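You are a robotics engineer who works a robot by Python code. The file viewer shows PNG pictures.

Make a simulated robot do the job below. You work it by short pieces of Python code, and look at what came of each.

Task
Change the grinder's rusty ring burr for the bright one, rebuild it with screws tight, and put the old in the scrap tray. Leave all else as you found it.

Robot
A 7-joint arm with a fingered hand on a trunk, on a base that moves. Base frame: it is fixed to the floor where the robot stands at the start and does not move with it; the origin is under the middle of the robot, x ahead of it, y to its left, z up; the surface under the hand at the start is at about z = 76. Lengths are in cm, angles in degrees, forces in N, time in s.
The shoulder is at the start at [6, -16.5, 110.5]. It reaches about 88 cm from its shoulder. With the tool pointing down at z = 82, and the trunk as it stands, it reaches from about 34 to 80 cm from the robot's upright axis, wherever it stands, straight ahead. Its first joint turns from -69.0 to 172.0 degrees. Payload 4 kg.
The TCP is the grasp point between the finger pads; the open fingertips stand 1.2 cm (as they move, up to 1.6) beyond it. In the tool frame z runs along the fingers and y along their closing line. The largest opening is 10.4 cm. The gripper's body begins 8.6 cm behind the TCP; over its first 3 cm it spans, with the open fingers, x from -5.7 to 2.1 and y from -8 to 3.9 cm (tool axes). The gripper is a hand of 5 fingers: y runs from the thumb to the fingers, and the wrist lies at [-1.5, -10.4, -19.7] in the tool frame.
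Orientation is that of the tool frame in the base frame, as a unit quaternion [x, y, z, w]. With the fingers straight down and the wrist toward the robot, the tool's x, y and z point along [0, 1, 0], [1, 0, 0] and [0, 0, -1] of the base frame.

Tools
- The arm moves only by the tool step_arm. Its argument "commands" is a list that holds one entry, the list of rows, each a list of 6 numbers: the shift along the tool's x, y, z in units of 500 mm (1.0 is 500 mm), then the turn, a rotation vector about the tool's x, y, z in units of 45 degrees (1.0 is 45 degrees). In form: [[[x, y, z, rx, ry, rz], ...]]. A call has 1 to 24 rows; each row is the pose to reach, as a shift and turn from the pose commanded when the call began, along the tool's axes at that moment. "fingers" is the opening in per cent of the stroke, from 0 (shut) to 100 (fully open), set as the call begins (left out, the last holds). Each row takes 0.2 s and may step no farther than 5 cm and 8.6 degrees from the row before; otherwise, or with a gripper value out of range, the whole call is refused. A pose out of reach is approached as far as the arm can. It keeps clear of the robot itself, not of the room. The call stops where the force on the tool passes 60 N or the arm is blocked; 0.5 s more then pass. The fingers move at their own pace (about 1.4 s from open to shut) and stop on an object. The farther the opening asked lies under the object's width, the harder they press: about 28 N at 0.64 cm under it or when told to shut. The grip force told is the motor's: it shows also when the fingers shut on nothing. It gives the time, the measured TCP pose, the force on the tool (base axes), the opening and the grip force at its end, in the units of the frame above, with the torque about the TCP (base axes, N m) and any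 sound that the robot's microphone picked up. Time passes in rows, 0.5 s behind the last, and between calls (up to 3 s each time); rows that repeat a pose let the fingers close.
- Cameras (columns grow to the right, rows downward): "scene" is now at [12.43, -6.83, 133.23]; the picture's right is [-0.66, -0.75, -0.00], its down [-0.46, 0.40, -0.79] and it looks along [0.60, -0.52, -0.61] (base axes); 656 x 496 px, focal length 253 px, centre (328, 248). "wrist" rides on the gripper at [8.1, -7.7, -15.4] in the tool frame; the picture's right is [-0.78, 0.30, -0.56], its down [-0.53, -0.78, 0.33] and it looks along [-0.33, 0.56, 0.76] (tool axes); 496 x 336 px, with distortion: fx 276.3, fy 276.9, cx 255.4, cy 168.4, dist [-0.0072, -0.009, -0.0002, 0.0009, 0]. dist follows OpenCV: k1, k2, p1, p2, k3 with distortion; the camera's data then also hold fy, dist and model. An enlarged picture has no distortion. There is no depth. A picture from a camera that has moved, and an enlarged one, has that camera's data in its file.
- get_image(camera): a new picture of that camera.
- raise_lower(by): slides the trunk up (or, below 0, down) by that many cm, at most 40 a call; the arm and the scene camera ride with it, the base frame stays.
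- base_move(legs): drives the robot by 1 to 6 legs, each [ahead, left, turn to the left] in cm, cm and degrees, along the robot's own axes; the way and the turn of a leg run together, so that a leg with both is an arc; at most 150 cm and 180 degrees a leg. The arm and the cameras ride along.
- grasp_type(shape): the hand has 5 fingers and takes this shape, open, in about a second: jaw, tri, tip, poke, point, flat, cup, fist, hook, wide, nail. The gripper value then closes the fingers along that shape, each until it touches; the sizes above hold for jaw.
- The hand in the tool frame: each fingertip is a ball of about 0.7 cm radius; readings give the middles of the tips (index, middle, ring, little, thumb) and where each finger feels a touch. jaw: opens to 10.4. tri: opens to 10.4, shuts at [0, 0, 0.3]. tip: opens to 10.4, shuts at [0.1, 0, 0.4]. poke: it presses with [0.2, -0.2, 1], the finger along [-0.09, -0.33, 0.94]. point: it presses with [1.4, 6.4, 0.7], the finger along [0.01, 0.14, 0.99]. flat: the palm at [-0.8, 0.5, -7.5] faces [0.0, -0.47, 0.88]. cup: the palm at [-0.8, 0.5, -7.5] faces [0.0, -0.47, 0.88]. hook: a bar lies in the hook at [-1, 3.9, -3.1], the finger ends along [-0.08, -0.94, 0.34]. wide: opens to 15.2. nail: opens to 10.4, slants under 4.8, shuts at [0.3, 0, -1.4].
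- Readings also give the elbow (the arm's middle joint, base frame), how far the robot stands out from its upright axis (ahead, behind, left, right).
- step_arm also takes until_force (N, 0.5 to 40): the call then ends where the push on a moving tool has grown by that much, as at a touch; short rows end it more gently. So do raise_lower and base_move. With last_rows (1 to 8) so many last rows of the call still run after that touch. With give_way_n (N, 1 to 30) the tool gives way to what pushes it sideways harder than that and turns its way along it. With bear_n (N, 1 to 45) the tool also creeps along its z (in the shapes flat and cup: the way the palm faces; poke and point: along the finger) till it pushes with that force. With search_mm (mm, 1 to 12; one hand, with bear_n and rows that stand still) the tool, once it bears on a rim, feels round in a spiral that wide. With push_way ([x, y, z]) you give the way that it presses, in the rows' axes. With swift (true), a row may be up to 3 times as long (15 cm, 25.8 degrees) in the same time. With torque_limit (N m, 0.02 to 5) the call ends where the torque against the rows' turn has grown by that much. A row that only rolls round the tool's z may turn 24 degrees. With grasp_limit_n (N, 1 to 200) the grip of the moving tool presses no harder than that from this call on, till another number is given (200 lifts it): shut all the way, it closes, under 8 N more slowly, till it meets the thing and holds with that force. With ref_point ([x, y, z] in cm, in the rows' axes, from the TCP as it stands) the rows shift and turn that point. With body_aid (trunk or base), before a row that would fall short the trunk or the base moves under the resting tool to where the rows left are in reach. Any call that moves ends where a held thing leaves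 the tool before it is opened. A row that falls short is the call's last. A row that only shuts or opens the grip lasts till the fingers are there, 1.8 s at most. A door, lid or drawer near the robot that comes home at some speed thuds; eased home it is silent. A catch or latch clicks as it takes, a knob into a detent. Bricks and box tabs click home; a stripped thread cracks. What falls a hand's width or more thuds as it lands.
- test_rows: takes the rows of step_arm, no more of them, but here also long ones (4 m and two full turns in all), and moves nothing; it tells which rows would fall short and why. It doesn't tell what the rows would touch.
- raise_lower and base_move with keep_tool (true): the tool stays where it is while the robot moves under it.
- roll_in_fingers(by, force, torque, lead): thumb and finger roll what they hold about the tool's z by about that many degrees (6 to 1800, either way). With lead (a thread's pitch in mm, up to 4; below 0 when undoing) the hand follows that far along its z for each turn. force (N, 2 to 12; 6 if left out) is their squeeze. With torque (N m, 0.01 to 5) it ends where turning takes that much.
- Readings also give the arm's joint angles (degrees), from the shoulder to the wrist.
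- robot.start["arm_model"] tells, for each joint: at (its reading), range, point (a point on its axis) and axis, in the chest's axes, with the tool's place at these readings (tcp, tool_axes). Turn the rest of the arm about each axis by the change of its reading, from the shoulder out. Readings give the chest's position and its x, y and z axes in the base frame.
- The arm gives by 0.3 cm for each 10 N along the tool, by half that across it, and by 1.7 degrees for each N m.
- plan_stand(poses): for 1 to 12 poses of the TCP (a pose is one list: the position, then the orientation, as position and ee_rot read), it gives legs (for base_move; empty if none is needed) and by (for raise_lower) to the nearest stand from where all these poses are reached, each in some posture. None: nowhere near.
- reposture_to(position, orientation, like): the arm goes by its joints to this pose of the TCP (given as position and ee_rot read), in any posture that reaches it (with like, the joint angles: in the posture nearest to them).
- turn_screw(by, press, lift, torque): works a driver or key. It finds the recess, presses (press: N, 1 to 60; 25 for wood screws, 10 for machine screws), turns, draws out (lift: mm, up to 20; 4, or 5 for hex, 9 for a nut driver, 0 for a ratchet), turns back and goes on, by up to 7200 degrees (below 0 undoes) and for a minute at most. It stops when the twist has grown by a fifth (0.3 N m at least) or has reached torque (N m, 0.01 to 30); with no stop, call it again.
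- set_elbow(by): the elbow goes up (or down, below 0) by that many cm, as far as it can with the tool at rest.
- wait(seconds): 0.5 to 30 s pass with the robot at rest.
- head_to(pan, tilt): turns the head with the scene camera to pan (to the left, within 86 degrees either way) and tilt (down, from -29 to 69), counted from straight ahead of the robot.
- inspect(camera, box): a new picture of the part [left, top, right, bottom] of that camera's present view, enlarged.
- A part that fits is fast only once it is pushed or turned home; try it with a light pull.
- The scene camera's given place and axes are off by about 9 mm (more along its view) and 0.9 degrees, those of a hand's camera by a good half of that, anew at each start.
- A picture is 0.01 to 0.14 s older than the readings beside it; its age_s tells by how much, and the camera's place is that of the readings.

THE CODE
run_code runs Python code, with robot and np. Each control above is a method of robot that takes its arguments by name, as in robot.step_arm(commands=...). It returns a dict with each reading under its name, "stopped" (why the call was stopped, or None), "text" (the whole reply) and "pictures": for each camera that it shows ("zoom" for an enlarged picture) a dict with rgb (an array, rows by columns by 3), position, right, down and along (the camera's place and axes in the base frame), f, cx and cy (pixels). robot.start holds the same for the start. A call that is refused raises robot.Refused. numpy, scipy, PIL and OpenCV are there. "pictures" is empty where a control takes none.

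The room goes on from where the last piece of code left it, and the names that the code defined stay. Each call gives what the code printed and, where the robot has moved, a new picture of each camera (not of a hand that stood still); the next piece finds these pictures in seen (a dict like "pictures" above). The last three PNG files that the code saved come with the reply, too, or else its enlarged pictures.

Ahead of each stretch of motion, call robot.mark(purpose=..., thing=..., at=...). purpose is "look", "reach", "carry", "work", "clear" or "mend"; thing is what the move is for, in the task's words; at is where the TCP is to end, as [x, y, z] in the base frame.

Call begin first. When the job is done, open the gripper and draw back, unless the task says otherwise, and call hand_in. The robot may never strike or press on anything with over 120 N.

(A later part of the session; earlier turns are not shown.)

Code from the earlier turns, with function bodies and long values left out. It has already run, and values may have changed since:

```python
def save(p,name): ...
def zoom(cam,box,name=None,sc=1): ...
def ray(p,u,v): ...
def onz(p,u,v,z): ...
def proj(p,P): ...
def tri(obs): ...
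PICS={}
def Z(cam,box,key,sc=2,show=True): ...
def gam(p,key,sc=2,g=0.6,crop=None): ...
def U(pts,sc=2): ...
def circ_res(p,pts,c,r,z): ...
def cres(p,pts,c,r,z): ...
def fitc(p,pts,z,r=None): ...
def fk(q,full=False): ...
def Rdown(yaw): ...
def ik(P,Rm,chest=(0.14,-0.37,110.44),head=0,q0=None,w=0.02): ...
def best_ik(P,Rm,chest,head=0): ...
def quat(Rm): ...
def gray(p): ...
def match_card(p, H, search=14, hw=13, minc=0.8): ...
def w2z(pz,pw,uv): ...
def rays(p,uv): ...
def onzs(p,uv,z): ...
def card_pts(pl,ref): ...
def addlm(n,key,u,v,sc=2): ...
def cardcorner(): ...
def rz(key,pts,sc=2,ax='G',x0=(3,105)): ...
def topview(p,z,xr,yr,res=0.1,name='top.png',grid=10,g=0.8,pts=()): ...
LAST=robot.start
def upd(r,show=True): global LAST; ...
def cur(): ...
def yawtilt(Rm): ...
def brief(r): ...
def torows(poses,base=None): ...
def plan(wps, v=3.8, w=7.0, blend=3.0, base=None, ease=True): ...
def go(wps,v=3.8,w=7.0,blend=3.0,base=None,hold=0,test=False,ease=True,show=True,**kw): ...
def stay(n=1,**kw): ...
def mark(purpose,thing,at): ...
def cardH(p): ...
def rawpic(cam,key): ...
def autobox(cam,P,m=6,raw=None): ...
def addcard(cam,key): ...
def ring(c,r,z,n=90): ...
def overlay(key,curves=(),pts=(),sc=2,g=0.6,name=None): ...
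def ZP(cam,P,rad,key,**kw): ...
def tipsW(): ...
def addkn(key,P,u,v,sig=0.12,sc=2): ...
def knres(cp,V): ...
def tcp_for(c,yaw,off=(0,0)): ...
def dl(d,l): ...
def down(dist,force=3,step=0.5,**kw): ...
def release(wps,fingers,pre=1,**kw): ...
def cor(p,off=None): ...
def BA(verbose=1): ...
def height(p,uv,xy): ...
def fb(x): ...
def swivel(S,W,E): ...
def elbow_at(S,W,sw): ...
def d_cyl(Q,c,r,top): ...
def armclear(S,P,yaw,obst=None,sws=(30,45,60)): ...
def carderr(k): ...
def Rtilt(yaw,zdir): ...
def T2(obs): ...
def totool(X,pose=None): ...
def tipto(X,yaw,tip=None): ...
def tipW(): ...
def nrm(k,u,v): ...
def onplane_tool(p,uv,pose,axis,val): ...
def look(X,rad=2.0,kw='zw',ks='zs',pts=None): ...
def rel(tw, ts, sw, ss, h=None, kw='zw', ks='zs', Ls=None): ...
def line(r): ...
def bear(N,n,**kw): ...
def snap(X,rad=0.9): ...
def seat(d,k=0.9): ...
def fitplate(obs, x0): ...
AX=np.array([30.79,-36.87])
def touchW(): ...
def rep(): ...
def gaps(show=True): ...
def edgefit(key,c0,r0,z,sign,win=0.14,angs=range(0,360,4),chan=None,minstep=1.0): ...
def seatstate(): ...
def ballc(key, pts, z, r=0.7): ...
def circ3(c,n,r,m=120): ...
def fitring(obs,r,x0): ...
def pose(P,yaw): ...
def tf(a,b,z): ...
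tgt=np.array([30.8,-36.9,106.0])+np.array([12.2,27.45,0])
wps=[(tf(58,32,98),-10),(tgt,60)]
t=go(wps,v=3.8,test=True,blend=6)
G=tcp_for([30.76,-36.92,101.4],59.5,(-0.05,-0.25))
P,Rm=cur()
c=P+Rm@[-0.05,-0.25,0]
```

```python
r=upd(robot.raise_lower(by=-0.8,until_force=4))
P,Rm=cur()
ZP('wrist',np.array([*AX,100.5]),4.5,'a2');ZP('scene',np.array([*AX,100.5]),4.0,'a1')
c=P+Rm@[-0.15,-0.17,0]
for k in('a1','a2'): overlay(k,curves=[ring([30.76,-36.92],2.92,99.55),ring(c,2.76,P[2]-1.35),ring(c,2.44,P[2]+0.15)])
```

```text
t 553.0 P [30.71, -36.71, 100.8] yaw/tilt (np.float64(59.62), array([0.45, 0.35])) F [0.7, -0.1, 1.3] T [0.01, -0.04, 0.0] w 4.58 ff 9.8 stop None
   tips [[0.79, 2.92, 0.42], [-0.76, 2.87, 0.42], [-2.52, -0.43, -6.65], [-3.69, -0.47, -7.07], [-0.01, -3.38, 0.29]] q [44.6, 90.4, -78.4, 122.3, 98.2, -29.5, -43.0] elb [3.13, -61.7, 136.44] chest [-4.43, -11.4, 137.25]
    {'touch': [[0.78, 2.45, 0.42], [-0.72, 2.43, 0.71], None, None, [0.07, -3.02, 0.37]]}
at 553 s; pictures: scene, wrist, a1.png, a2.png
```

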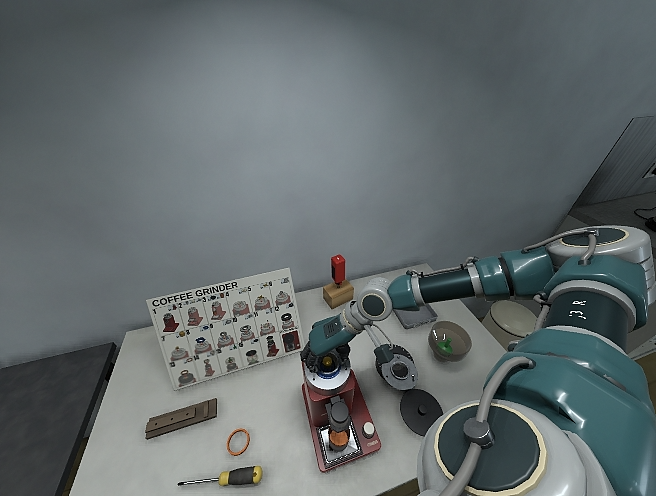

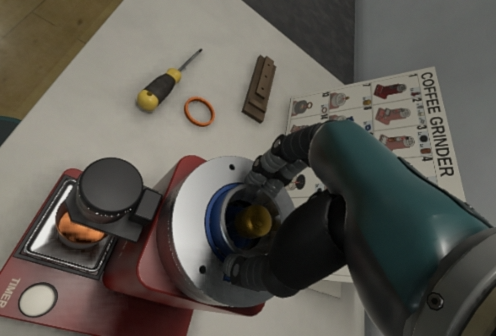

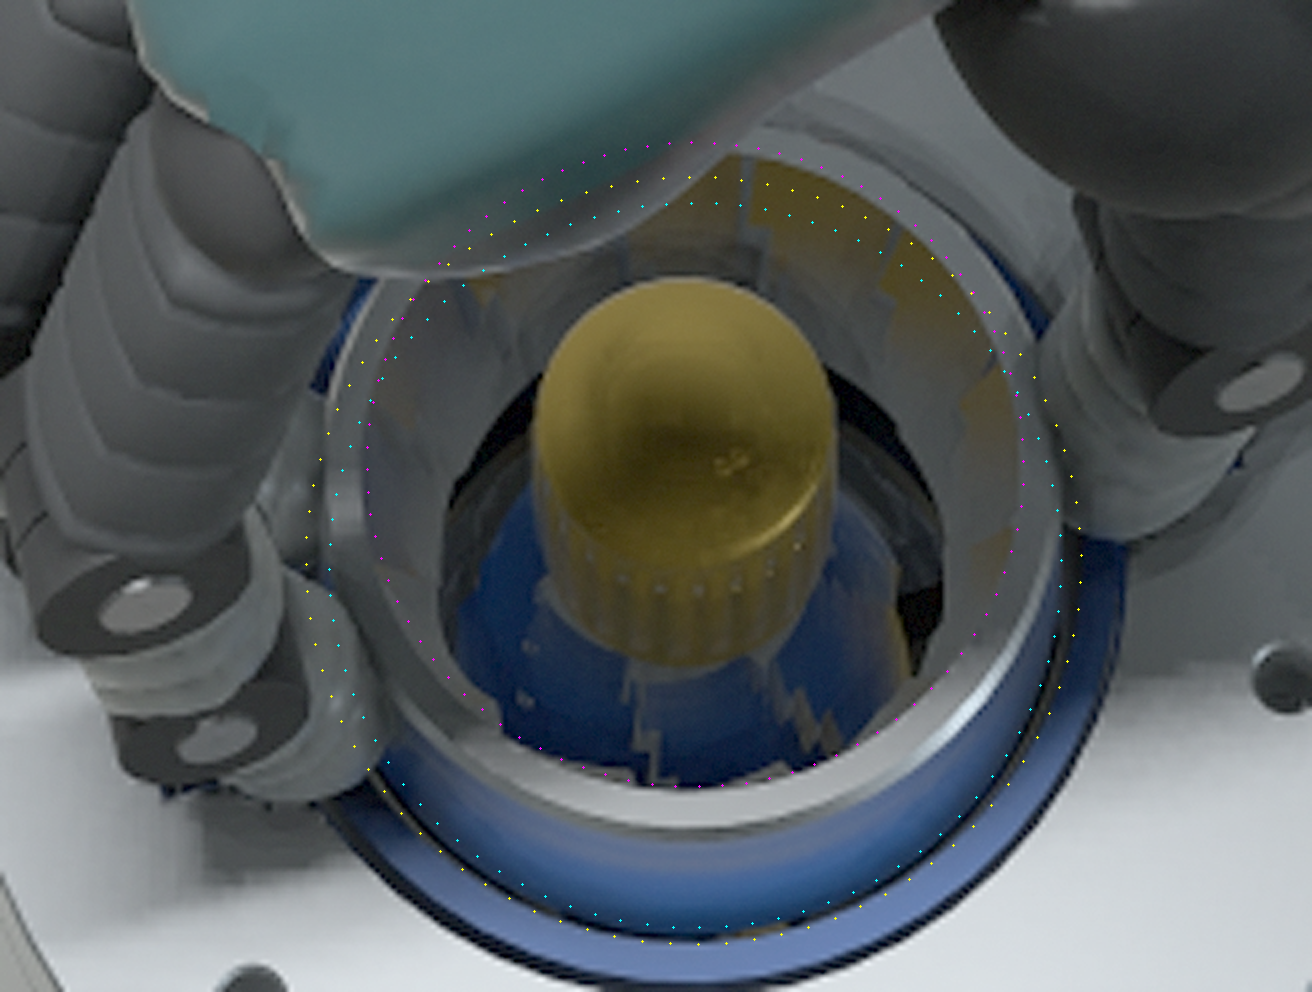

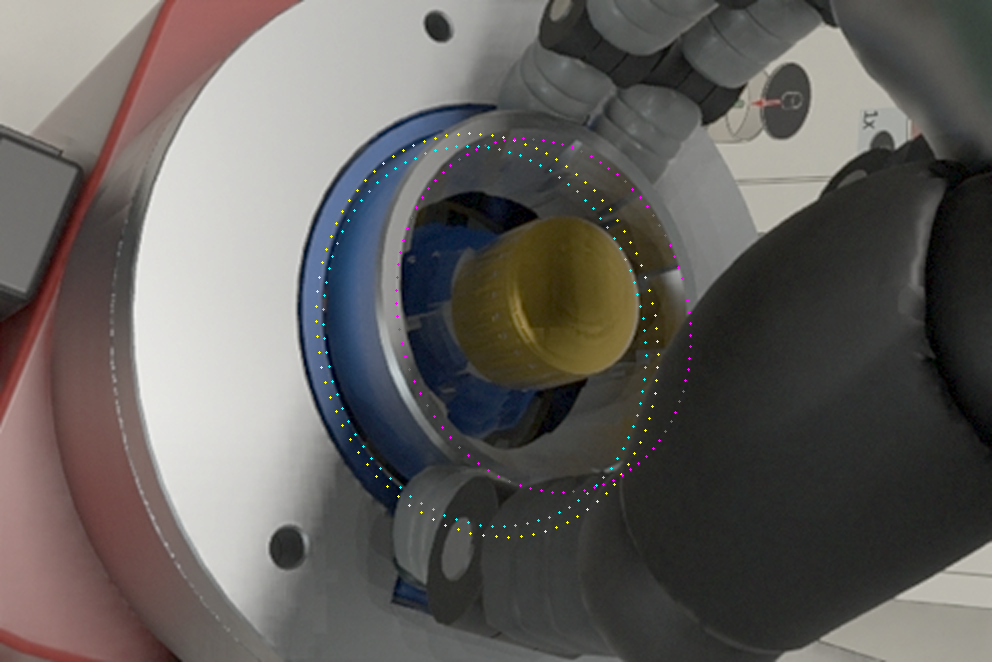

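```python
mark('carry','bright ring burr',cur()[0])
r=stay(3,fingers=60)
ZP('wrist',np.array([*AX,99.8]),4.5,'a2');ZP('scene',np.array([*AX,99.8]),4.0,'a1')
for k in('a1','a2'): overlay(k,curves=[ring([30.76,-36.92],2.44,99.55)])
```

```text
t 555.0 P [30.86, -36.48, 100.78] yaw/tilt (np.float64(59.51), array([0.17, 0.19])) F [1.0, 3.5, 2.4] T [-0.05, 0.07, -0.01] w 5.5 ff 0.0 stop None
   tips [[0.76, 3.68, 0.35], [-0.93, 3.59, 0.43], [-2.56, -0.68, -5.83], [-3.58, -0.74, -6.41], [0.13, -3.17, 0.32]] q [44.6, 90.2, -78.3, 122.2, 97.8, -29.7, -42.5] elb [3.25, -61.61, 136.3] chest [-4.42, -11.38, 137.27]
    {'mean force': [-0.19, -0.51, 3.01], 'touch': [None, None, None, None, [0.32, -3.52, 1.17]], "joints allow a turn about the tool's z of": [10.0, -180.0]}
at 555 s; pictures: scene, wrist, a1.png, a2.png
```

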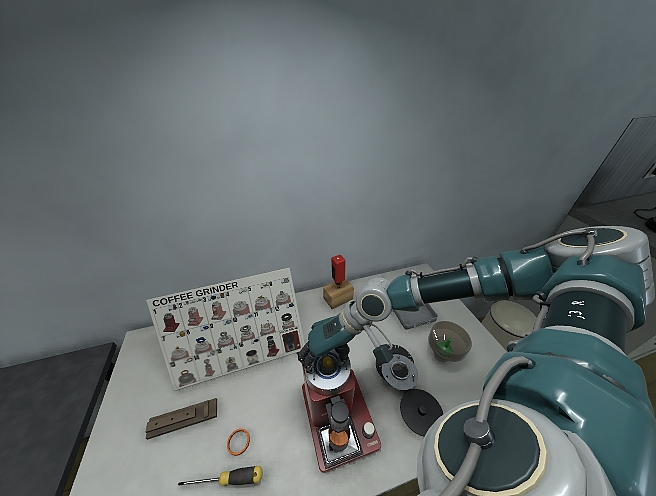

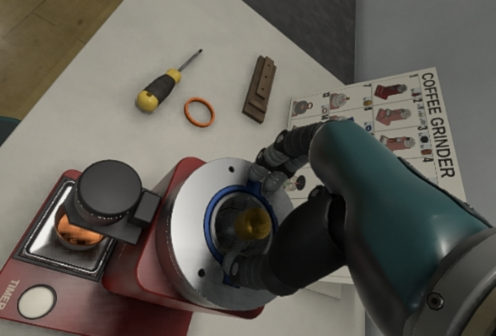

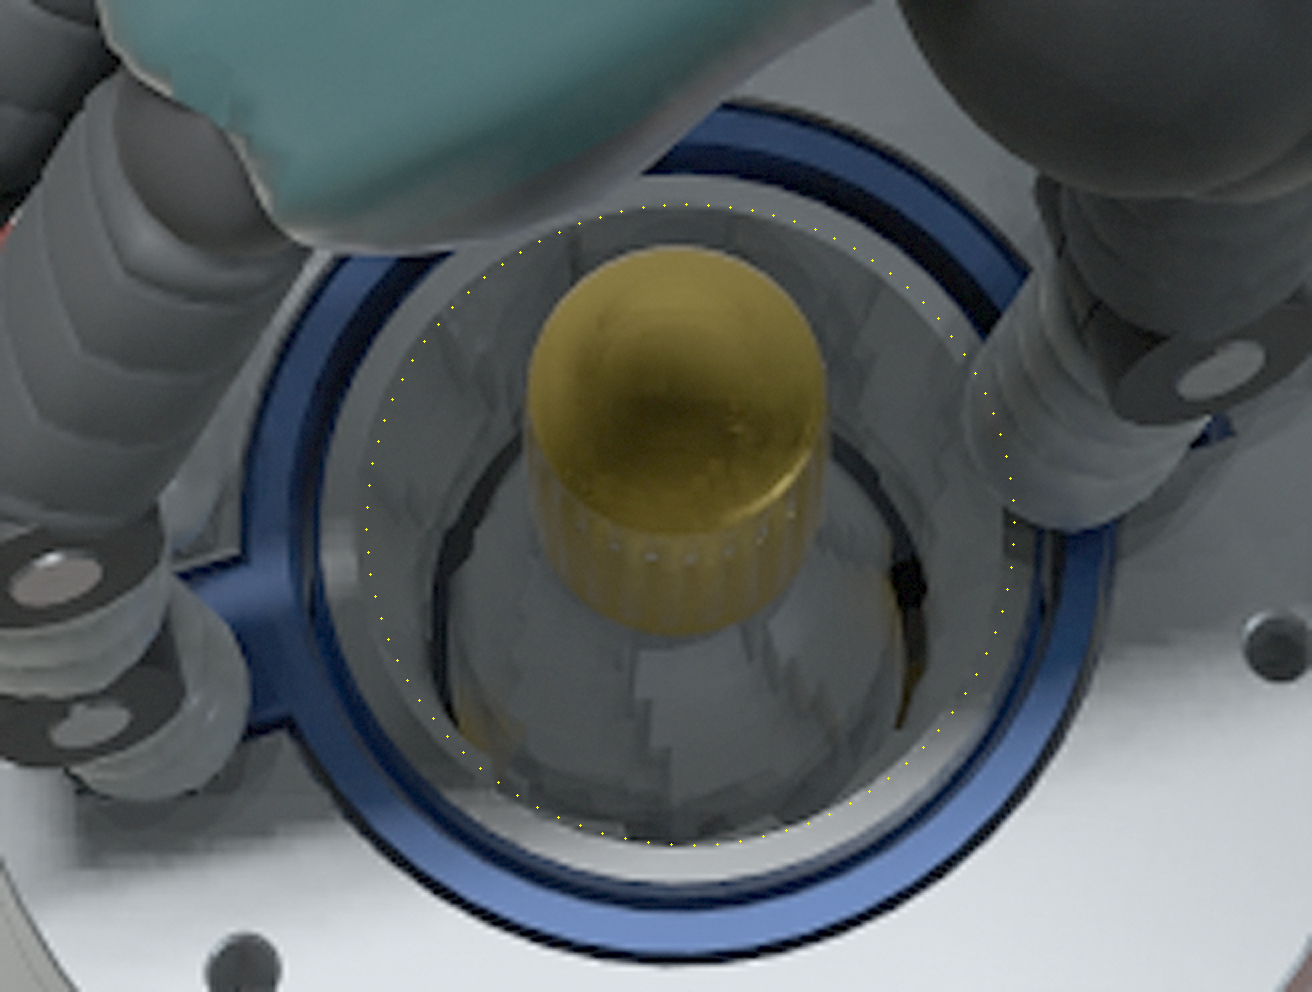

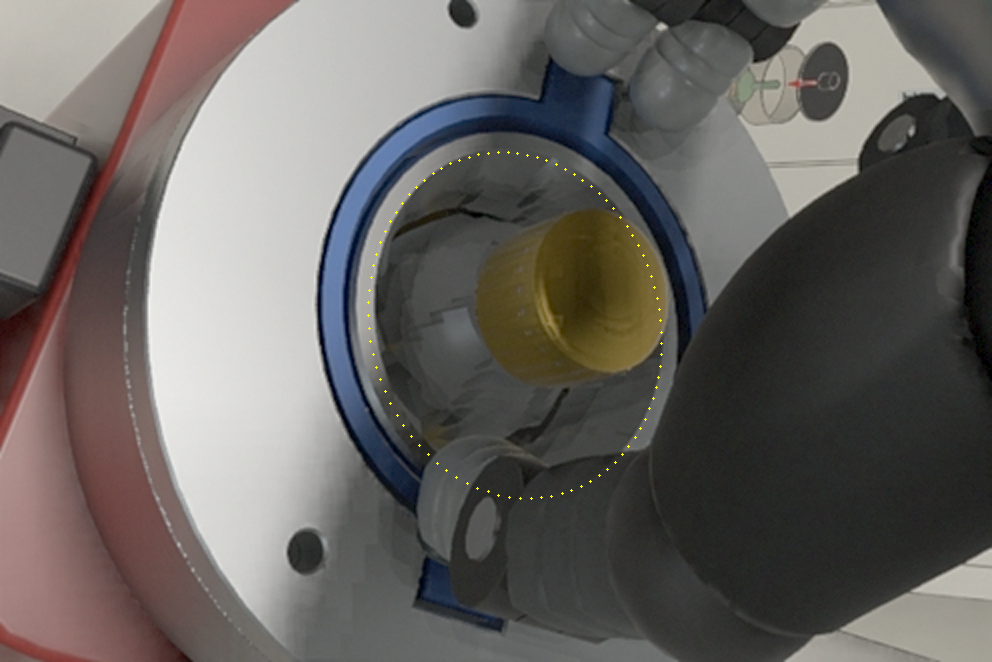

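```python
ZP('scene',np.array([21,-59.5,79.6]),7.5,'a1');overlay('a1',curves=[ring([22.0,-59.27],5.6,79.4)])
ZP('scene',np.array([18,-60.6,79.7]),2.5,'a2');overlay('a2')
```

```text
at 555 s; pictures: a1.png, a2.png
```

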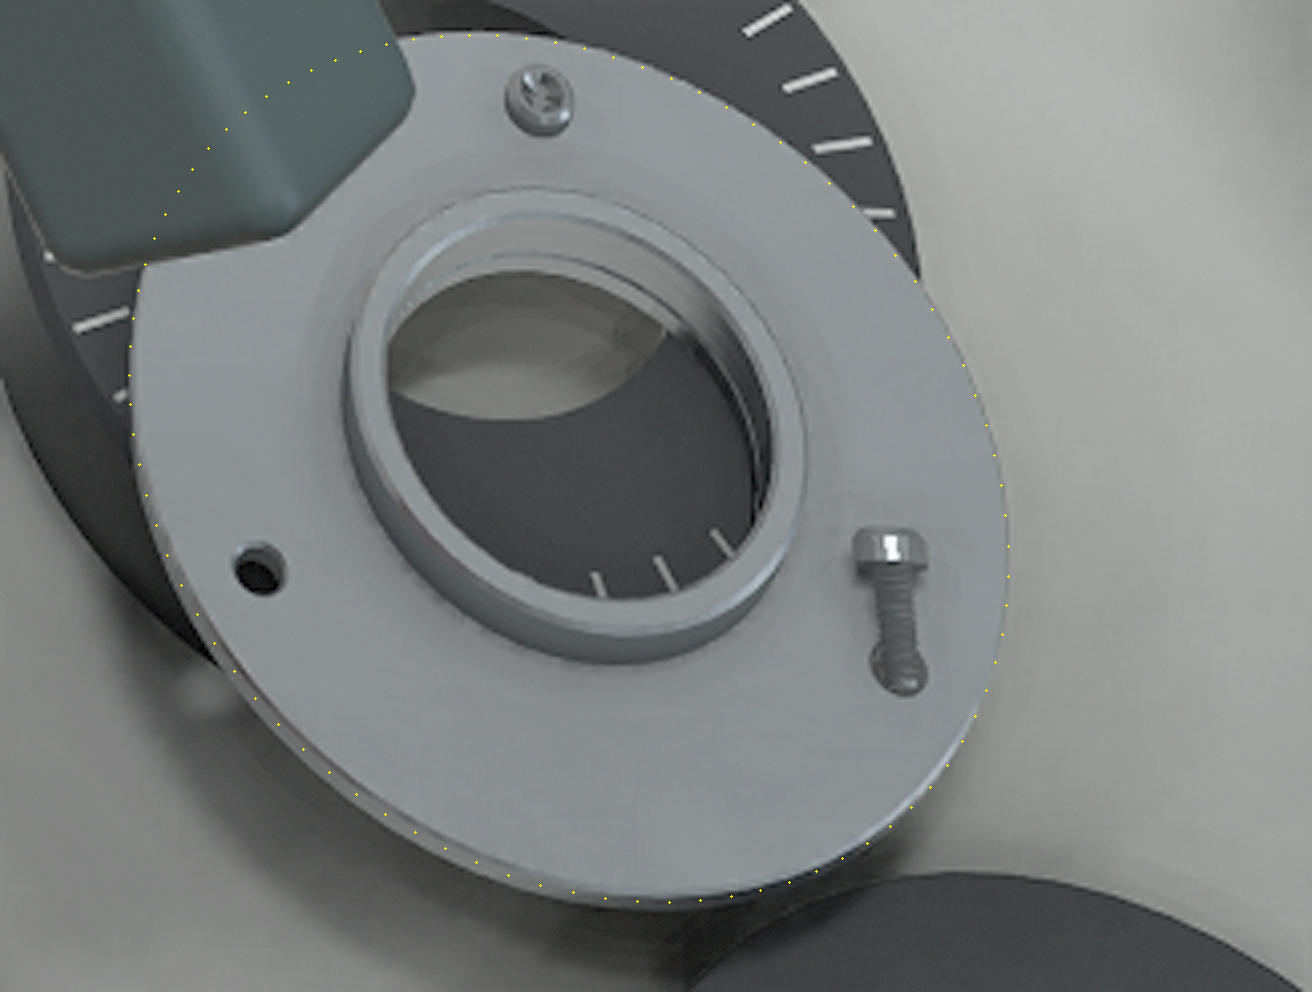

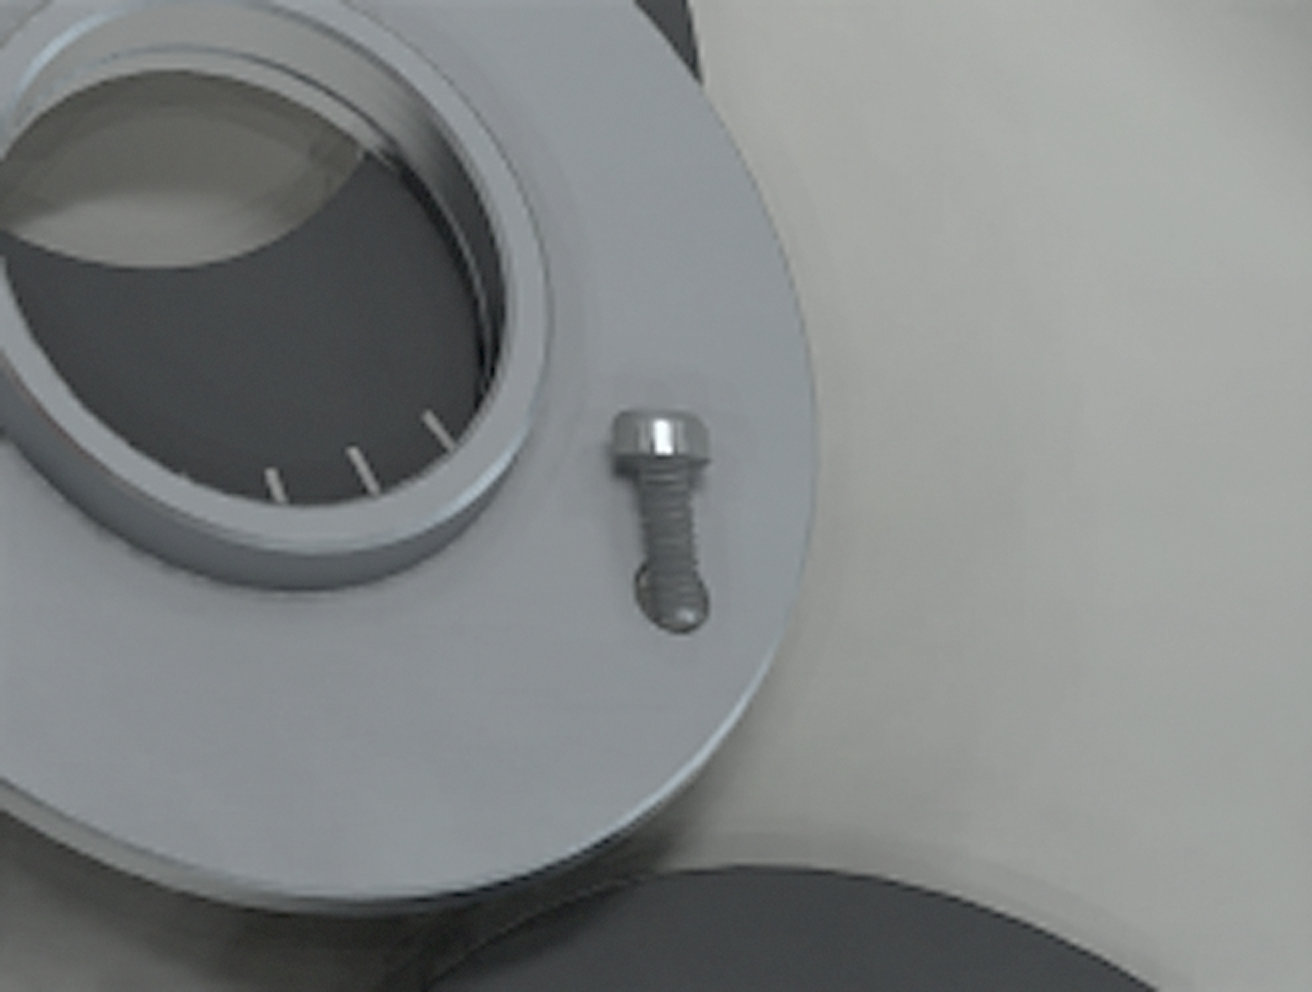

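```python
p=cor(PICS['a2'])
hole=onzs(p,U([(672,596)]),79.4)[0];head=onzs(p,U([(661,437)]),79.4+0.47)[0];tip=onzs(p,U([(680,612)]),79.4+0.08)[0]
print(hole,head,tip,np.degrees(np.arctan2(*(tip-head)[1::-1])),np.linalg.norm(tip-head))
p=cor(PICS['a1'])
print(fitc(p,U([(130,370),(150,520),(230,665),(400,815),(600,890),(760,885),(900,815),(990,660),(1008,520),(960,350),(870,210),(700,92),(500,32)]),79.4))
print(fitc(p,U([(387,370),(420,480),(520,570),(640,600),(730,565),(772,470),(750,360),(670,260),(560,213),(450,235)]),80.4))
print(onzs(p,U([(260,568)]),79.4),onzs(p,U([(540,88)]),79.77))
print(LAST['position'],LAST['joint angles'])
def Y(yaw): return np.array([np.cos(np.radians(yaw)),np.sin(np.radians(yaw)),0])
d=(hole-head)*[1,1,0];d/=np.linalg.norm(d)
ball=head-d*1.5;ball[2]=79.4+2.5
for yw in (65,):
    G=ball-Rdown(yw)@[0,-5.85,0.15];print(G)
    P,Rm=cur()
    wps=[(P+[0,0,3.5],Rm),(np.array([24,-51,103]),yw),(G+[0,-1,6],yw),(G,yw)]
    go(wps,test=True,blend=4)
```

```text
[ 17.49 -60.18  79.4 ] [ 18.38 -61.12  79.87] [ 17.35 -60.07  79.48] 134.63145958405786 1.5209311636376843
(array([ 22.04, -59.32,   5.61]), np.float64(0.04439542390807543))
(array([ 22.04, -59.35,   2.48]), np.float64(0.03615506206165255))
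[[ 23.57 -55.02  79.4 ]] [[ 25.1  -62.78  79.77]]
[30.86, -36.48, 100.78] [44.6, 90.2, -78.3, 122.2, 97.8, -29.7, -42.5]
[ 21.89 -56.91  82.05]
13 rows: every row is in reach
fingertips at the last pose, as now bent (base frame): [[22.6, -53.4, 81.6], [24.1, -54.1, 81.6], [23.7, -58.8, 87.7], [24.7, -59.4, 88.3], [20.4, -60.1, 81.7]]
at 555 s; pictures: scene, wrist
```

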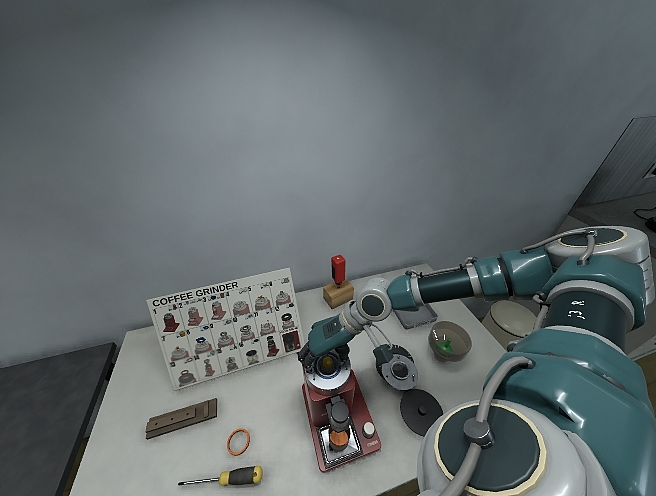

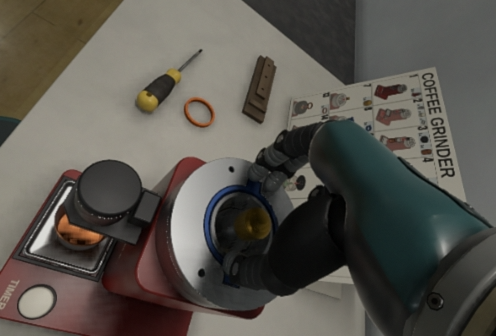

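```python
P,Rm=cur()
mark('clear','bright ring burr',[23,-55,99])
r=go([(P+[0,0,3.8],Rm),(np.array([25,-49,104]),65),(np.array([23,-55.5,98]),65)],blend=3,v=3.6)
mark('mend','screw',G)
r=upd(robot.grasp_type(shape='nail'),False);print(LAST['fingertips'],LAST['gripper_width'])
G=ball-Rdown(65)@np.array(LAST['fingertips'][4])
r=go([(G,65)],v=3.4,hold=1)
print(tipsW()[[0,4]])
ZP('scene',np.array([18.3,-61,80.2]),3,'a1');ZP('wrist',np.array([18.3,-61,80.2]),3,'a2')
for k in('a1','a2'): overlay(k,pts=[hole,head,tipsW()[4]],curves=[ring(hole,0.35,79.4,30)])
```

```text
t 557.6 P [22.9, -55.71, 97.89] yaw/tilt (np.float64(64.93), array([-0.02, -0.11])) F [0.0, -0.1, 0.3] T [-0.01, -0.02, 0.03] w 6.44 ff 0.1 stop None
   tips [[0.85, 3.84, 0.29], [-0.84, 3.75, 0.36], [-2.55, -0.75, -5.58], [-3.55, -0.84, -6.19], [0.02, -3.85, 0.35]] q [50.8, 102.2, -96.1, 98.1, 145.7, -44.7, -109.3] elb [-2.65, -61.22, 140.35] chest [-4.49, -11.52, 137.27]
    {"joints allow a turn about the tool's z of": [80.0, -130.0]}
[[-0.02, 5.85, 0.29], [-0.84, -0.39, -4.21], [-2.55, -0.75, -5.58], [-3.55, -0.84, -6.19], [-0.02, -5.88, 0.18]] 10.36
t 561.0 P [21.9, -56.79, 82.14] yaw/tilt (np.float64(64.93), array([-0.02, -0.11])) F [0.4, -0.5, -0.8] T [0.01, 0.0, 0.01] w 10.36 ff 0.0 stop None
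   tips [[0.01, 5.78, 0.13], [-0.85, -0.41, -4.65], [-2.55, -0.75, -5.58], [-3.55, -0.84, -6.19], [0.0, -6.03, 0.2]] q [11.4, 80.2, -72.2, 73.5, 163.0, -41.0, -132.9] elb [3.7, -60.66, 129.63] chest [-4.36, -11.51, 137.21]
    {"joints allow a turn about the tool's z of": [100.0, -120.0]}
[[ 24.34 -51.55  82.  ]
 [ 19.34 -62.25  81.95]]
at 561 s; pictures: scene, wrist, a1.png, a2.png
```

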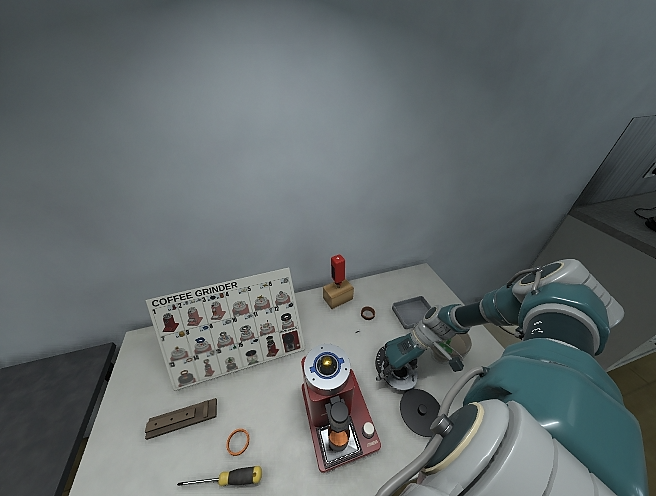

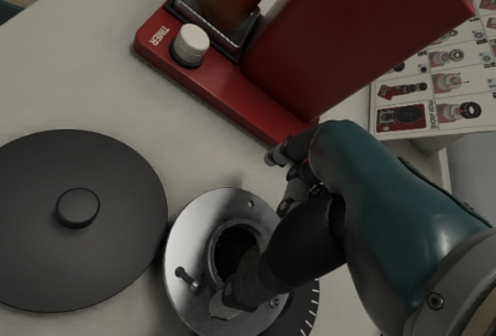

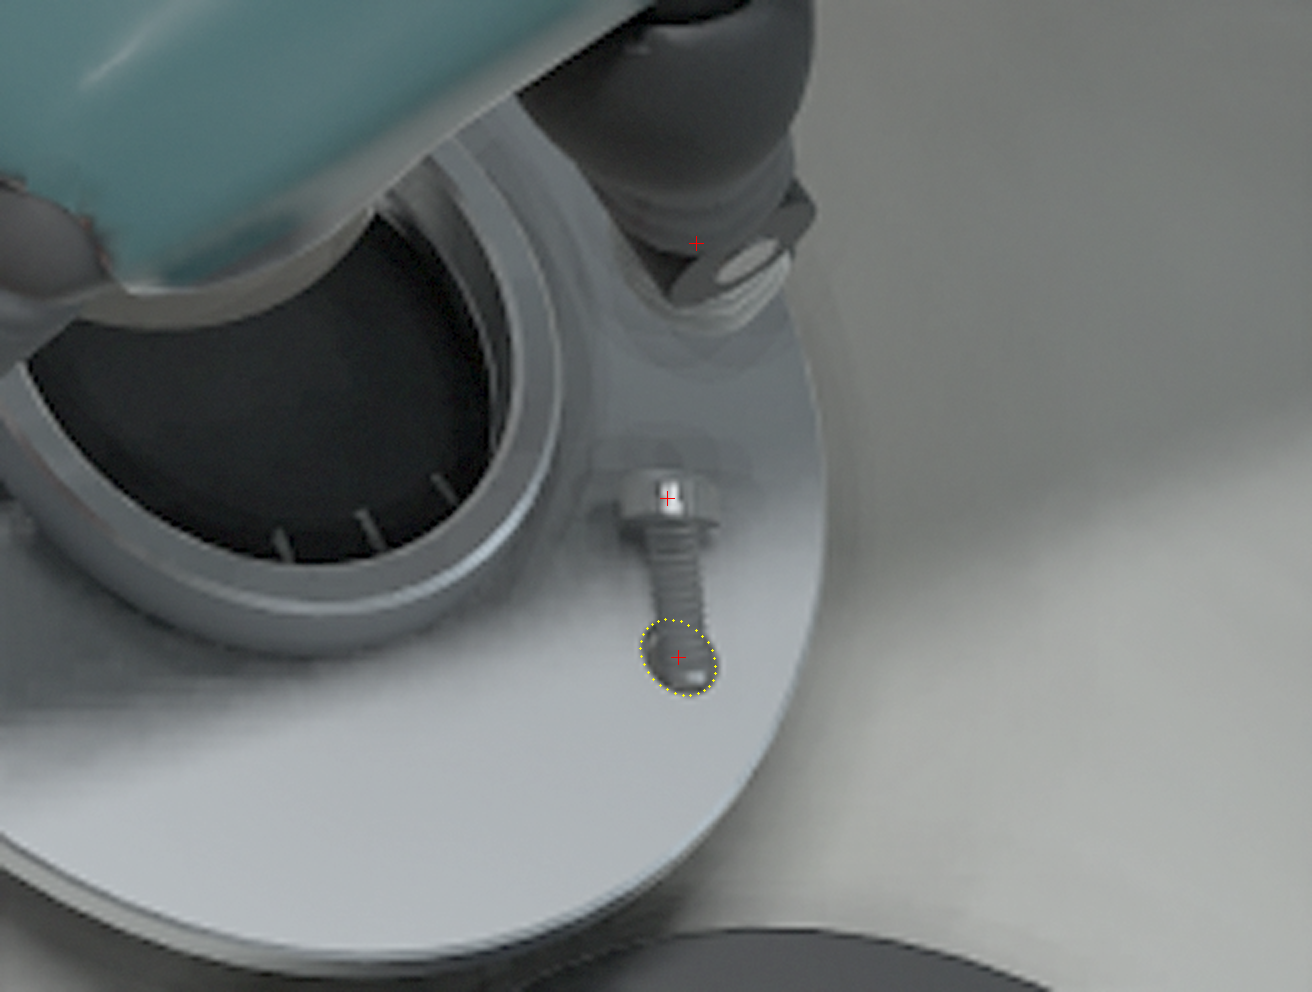

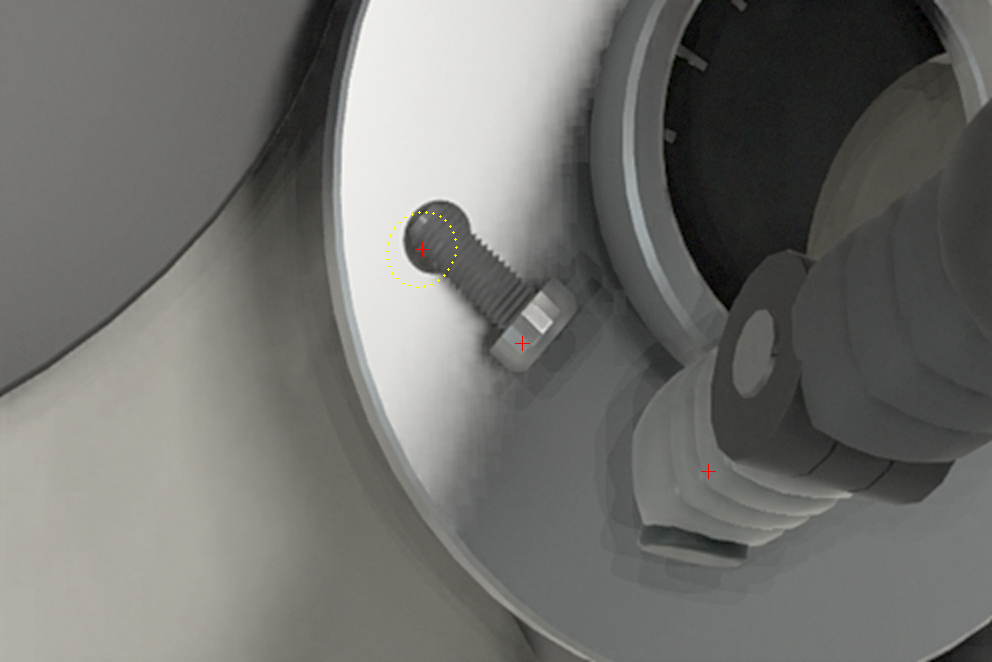

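```python
hole2=np.array([17.65,-60.08,79.38]);d=Y(134);nr=hole2-0.35*d
def ballto(pts,tip=4,**kw):
    P,Rm=cur();o=Rm@np.array(LAST['fingertips'][tip])
    r=upd(robot.step_arm(commands=[torows([(np.array(q)-o,Rm) for q in pts])],**kw),False);line(r);return r
def uz(u,z): return nr+u*d+[0,0,z]
def showvault():
    b=tipsW()[4]-nr;print('u,lat,z',round(b@d,2),round(b@np.cross([0,0,1],d),2),round(b[2],2),LAST.get('touch'))
    ZP('scene',np.array([18.1,-60.6,80.0]),2.5,'a1');ZP('wrist',np.array([18.1,-60.6,80.0]),2.5,'a2')
    for k in('a1','a2'): overlay(k,pts=[hole2,tipsW()[4]],curves=[ring(hole2,0.35,79.38,30)])
ballto([uz(-2.15,1.9),uz(-2.15,1.25),uz(-2.1,0.92),uz(-2.05,0.88)])
showvault()
```

```text
t 562.8 P [21.82, -56.34, 80.31] F [-0.4, -0.6, 0.3] mean None T [0.0, 0.02, -0.06] None None
u,lat,z -1.91 -0.02 0.75 [None, None, None, None, [-0.04, -5.42, 0.42]]
at 563 s; pictures: scene, wrist, a1.png, a2.png
```

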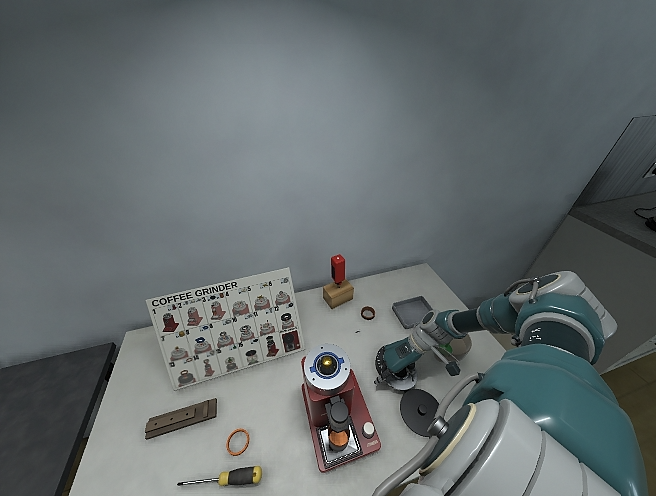

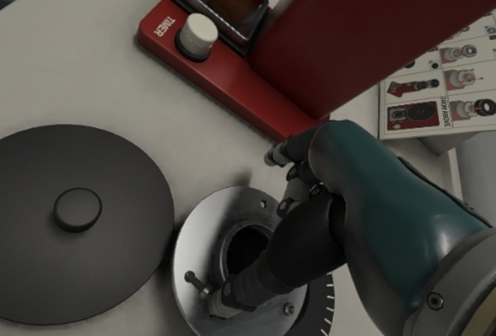

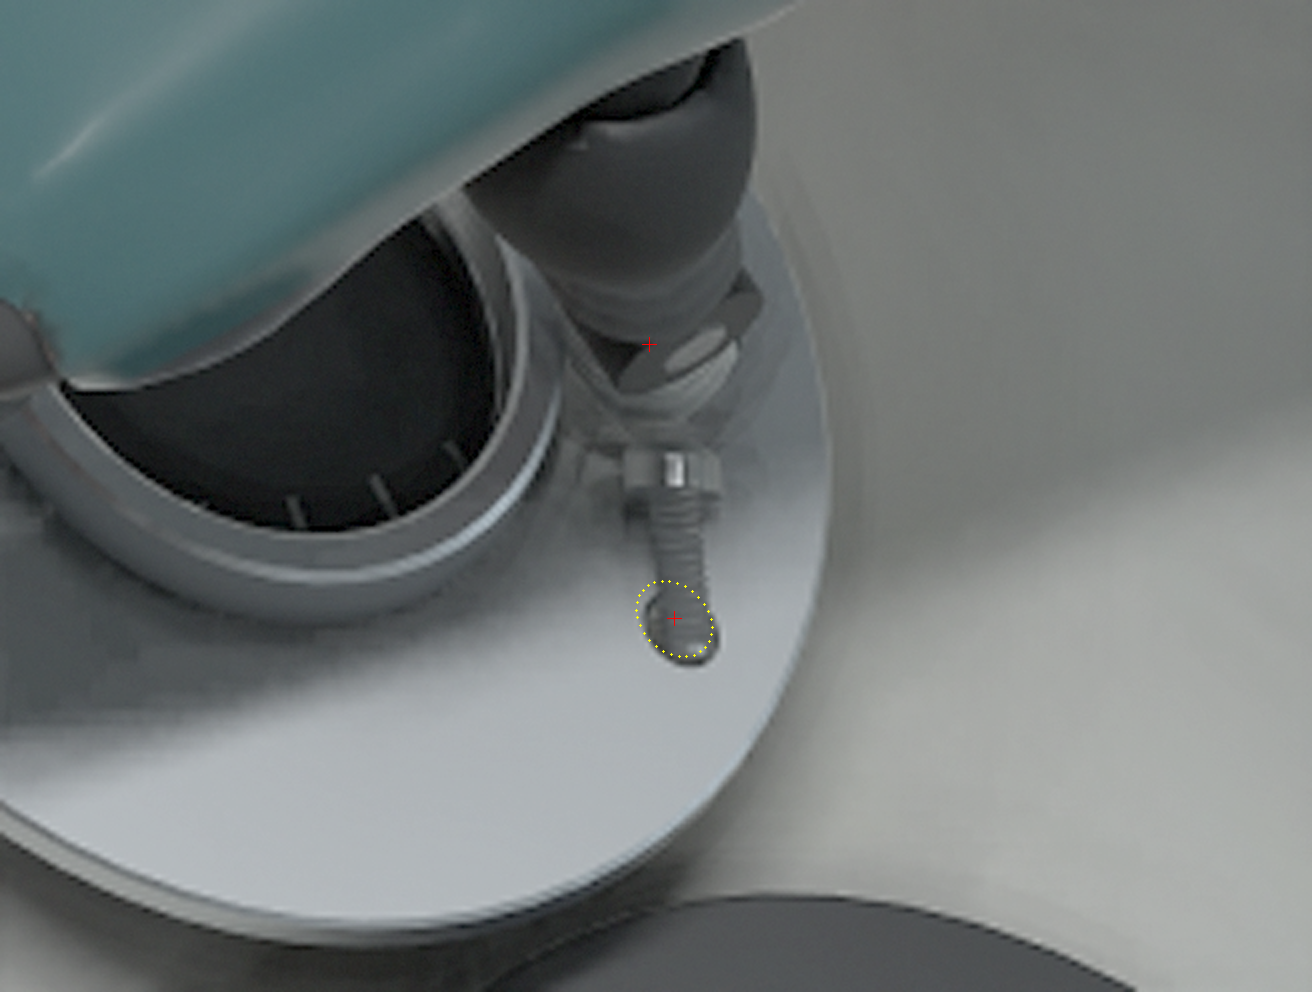

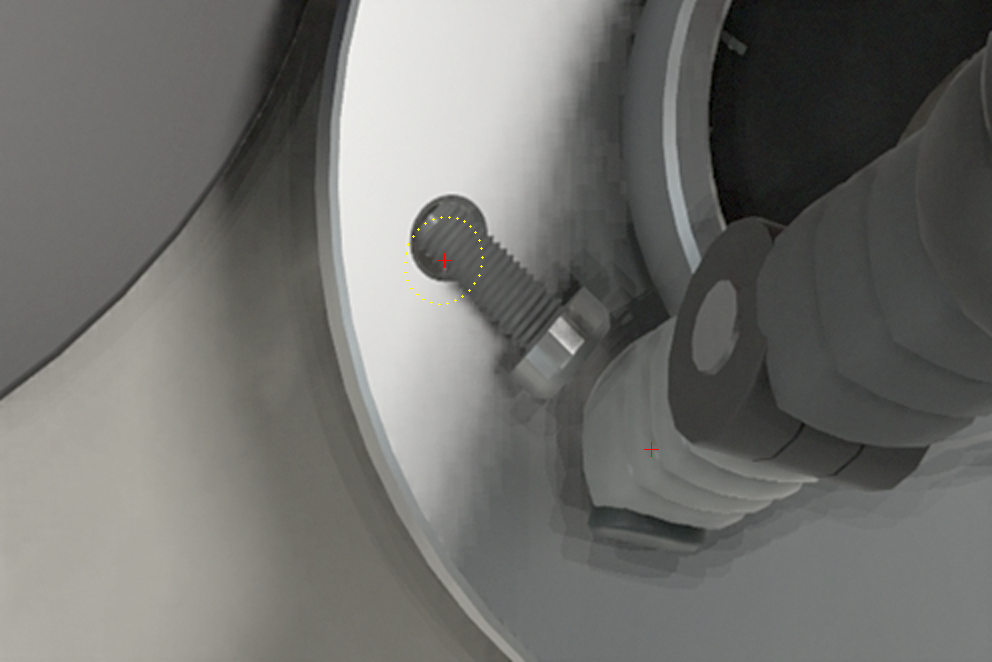

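```python
p=cor(PICS['a2'])
print(ballc('a2',[(590,495),(584,450),(585,410),(597,377),(620,350),(650,330)],80.13))
h_=onzs(p,U([(449,238)]),79.38)[0];hd=onzs(p,U([(558,343)]),79.86)[0];print(h_,hd,tipsW()[4])
print(fitc(p,U([(690,0),(672,50),(664,110),(668,170),(680,215)]),80.3,r=2.8), fitc(p,U([(360,0),(340,100),(338,220),(355,350),(400,470),(460,580),(520,655)]),79.38,r=5.6))
print(LAST['fingertips'])
```

```text
(array([ 19.34, -61.51]), np.float64(0.07755665786407295))
[ 17.69 -59.91  79.38] [ 18.5  -60.81  79.86] [ 19.24 -61.69  80.13]
(array([ 22.15, -59.12,   2.8 ]), np.float64(0.02093262763441995)) (array([ 22.28, -59.13,   5.6 ]), np.float64(0.011693847175565411))
[[0.01, 5.78, 0.13], [-0.85, -0.41, -4.65], [-2.55, -0.75, -5.58], [-3.55, -0.84, -6.19], [0.07, -5.94, 0.21]]
at 563 s; pictures: none, as the robot has not moved
```

```python
d=Y(132.5);lt=Y(42.5)
B0=tipsW()[4].copy()
def dl(u,l,z): return B0+u*d+l*lt+[0,0,z]
ballto([dl(0.15,-0.1,0.03),dl(0.3,-0.13,0.06),dl(0.46,-0.13,0.17),dl(0.62,-0.13,0.32),dl(0.8,-0.13,0.48)])
b=tipsW()[4]-B0;print(b@d,b@lt,b[2])
showvault()
```

```text
t 564.2 P [21.22, -55.73, 80.83] F [-0.1, -0.7, 1.0] mean None T [0.03, 0.04, -0.01] None None
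0.7838581247157623 -0.09765367731220233 0.6403459741714812
u,lat,z -1.13 0.02 1.39 [None, None, None, None, [0.63, -5.55, 0.41]]
at 564 s; pictures: scene, wrist, a1.png, a2.png
```

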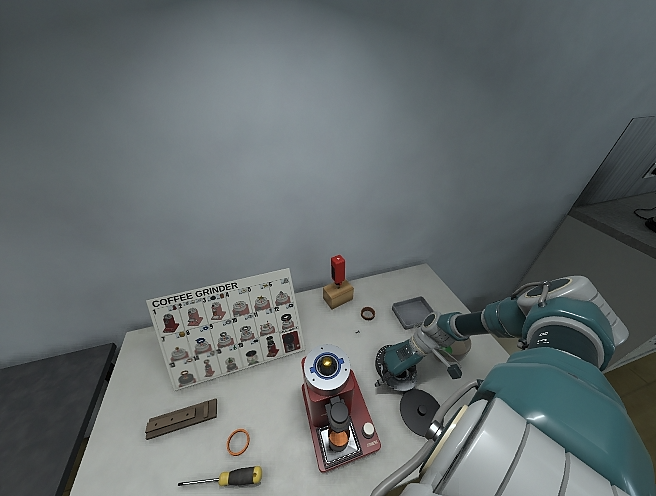

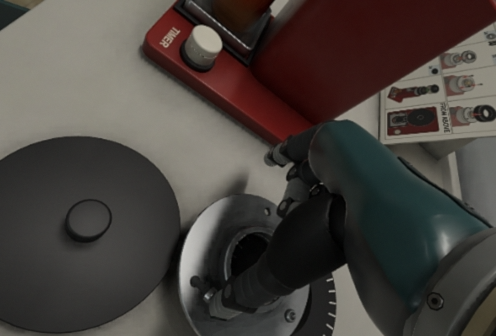

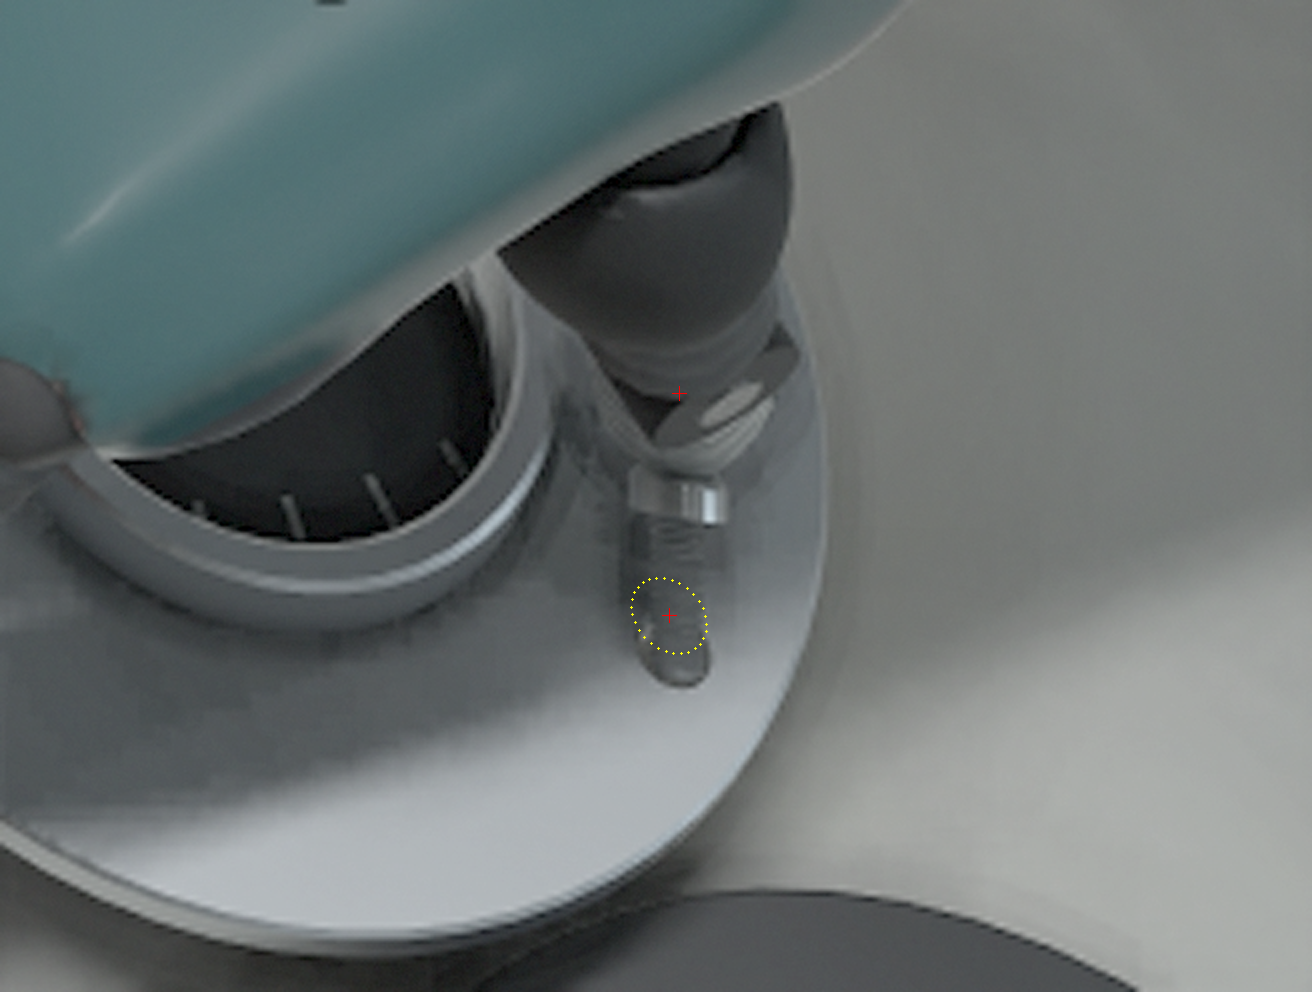

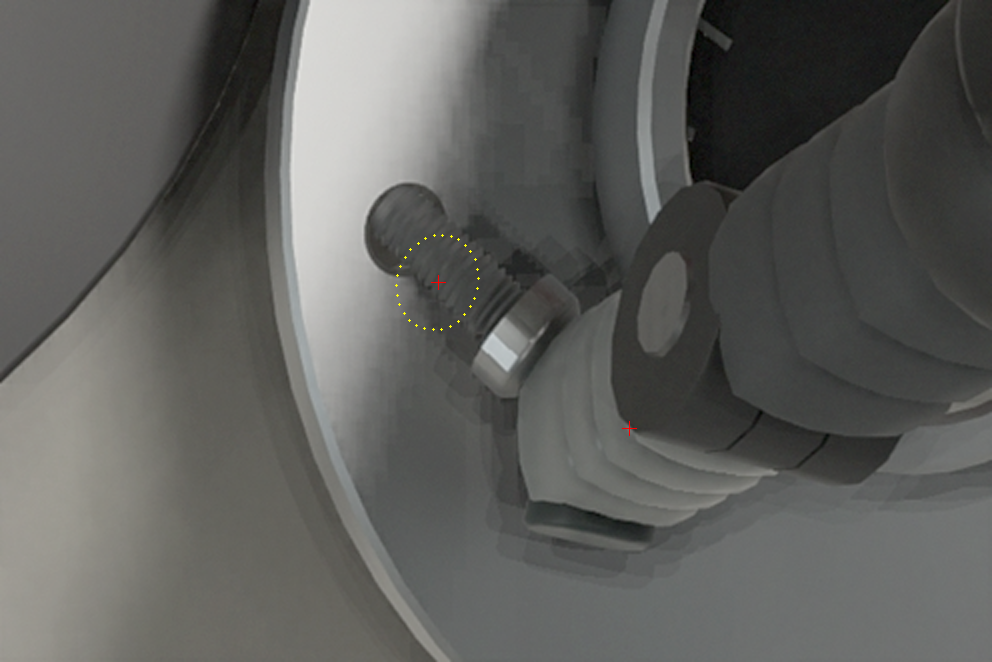

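```python
hd,e=T2([('a1',677,494),('a2',526,336)]);h_,e2_=T2([('a1',672,648),('a2',406,229)]);print(hd,e,h_,e2_,hd-h_)
v=hd-h_;print('u',v@d,'lat',v@lt,'z',v[2])
hw=onzs(cor(PICS['a2']),U([(406,229)]),79.38)[0]
for z in (0.7,0.85,1.0,1.15):
    q=onzs(cor(PICS['a2']),U([(526,336)]),79.38+z)[0]-hw;print(z,q@d,q@lt,np.linalg.norm(q))
```

```text
[ 18.08 -60.54  80.3 ] [np.float64(0.08919829547611068), np.float64(0.08919829547611814)] [ 17.37 -59.7   79.57] [np.float64(0.07223599502627696), np.float64(0.07223599502628521)] [ 0.71 -0.84  0.73]
u -1.1012207875769162 lat -0.04403515233684657 z 0.7347397492332277
0.7 -1.1068751158581662 -0.031219211060310212 1.3100180003516215
0.85 -1.0536927454577338 -0.07665812384306435 1.3559663969956577
1.0 -1.0005103750573043 -0.12209703662582597 1.419834038523558
1.15 -0.9473280046568696 -0.16753594940858277 1.4993327325018333
at 564 s; pictures: none, as the robot has not moved
```

```python
B0=tipsW()[4].copy()
ballto([dl(0.2,0.0,0.04),dl(0.4,0.02,0.09),dl(0.6,0.03,0.13),dl(0.8,0.04,0.14)])
b=tipsW()[4]-B0;print(b@d,b@lt,b[2])
showvault()
```

```text
t 565.6 P [20.74, -55.37, 81.03] F [0.3, -0.4, -0.1] mean None T [-0.04, -0.01, 0.01] None None
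0.5896569583794937 -0.11047826723408408 0.18556144232255178
u,lat,z -0.54 0.13 1.57 None
at 566 s; pictures: scene, wrist, a1.png, a2.png
```

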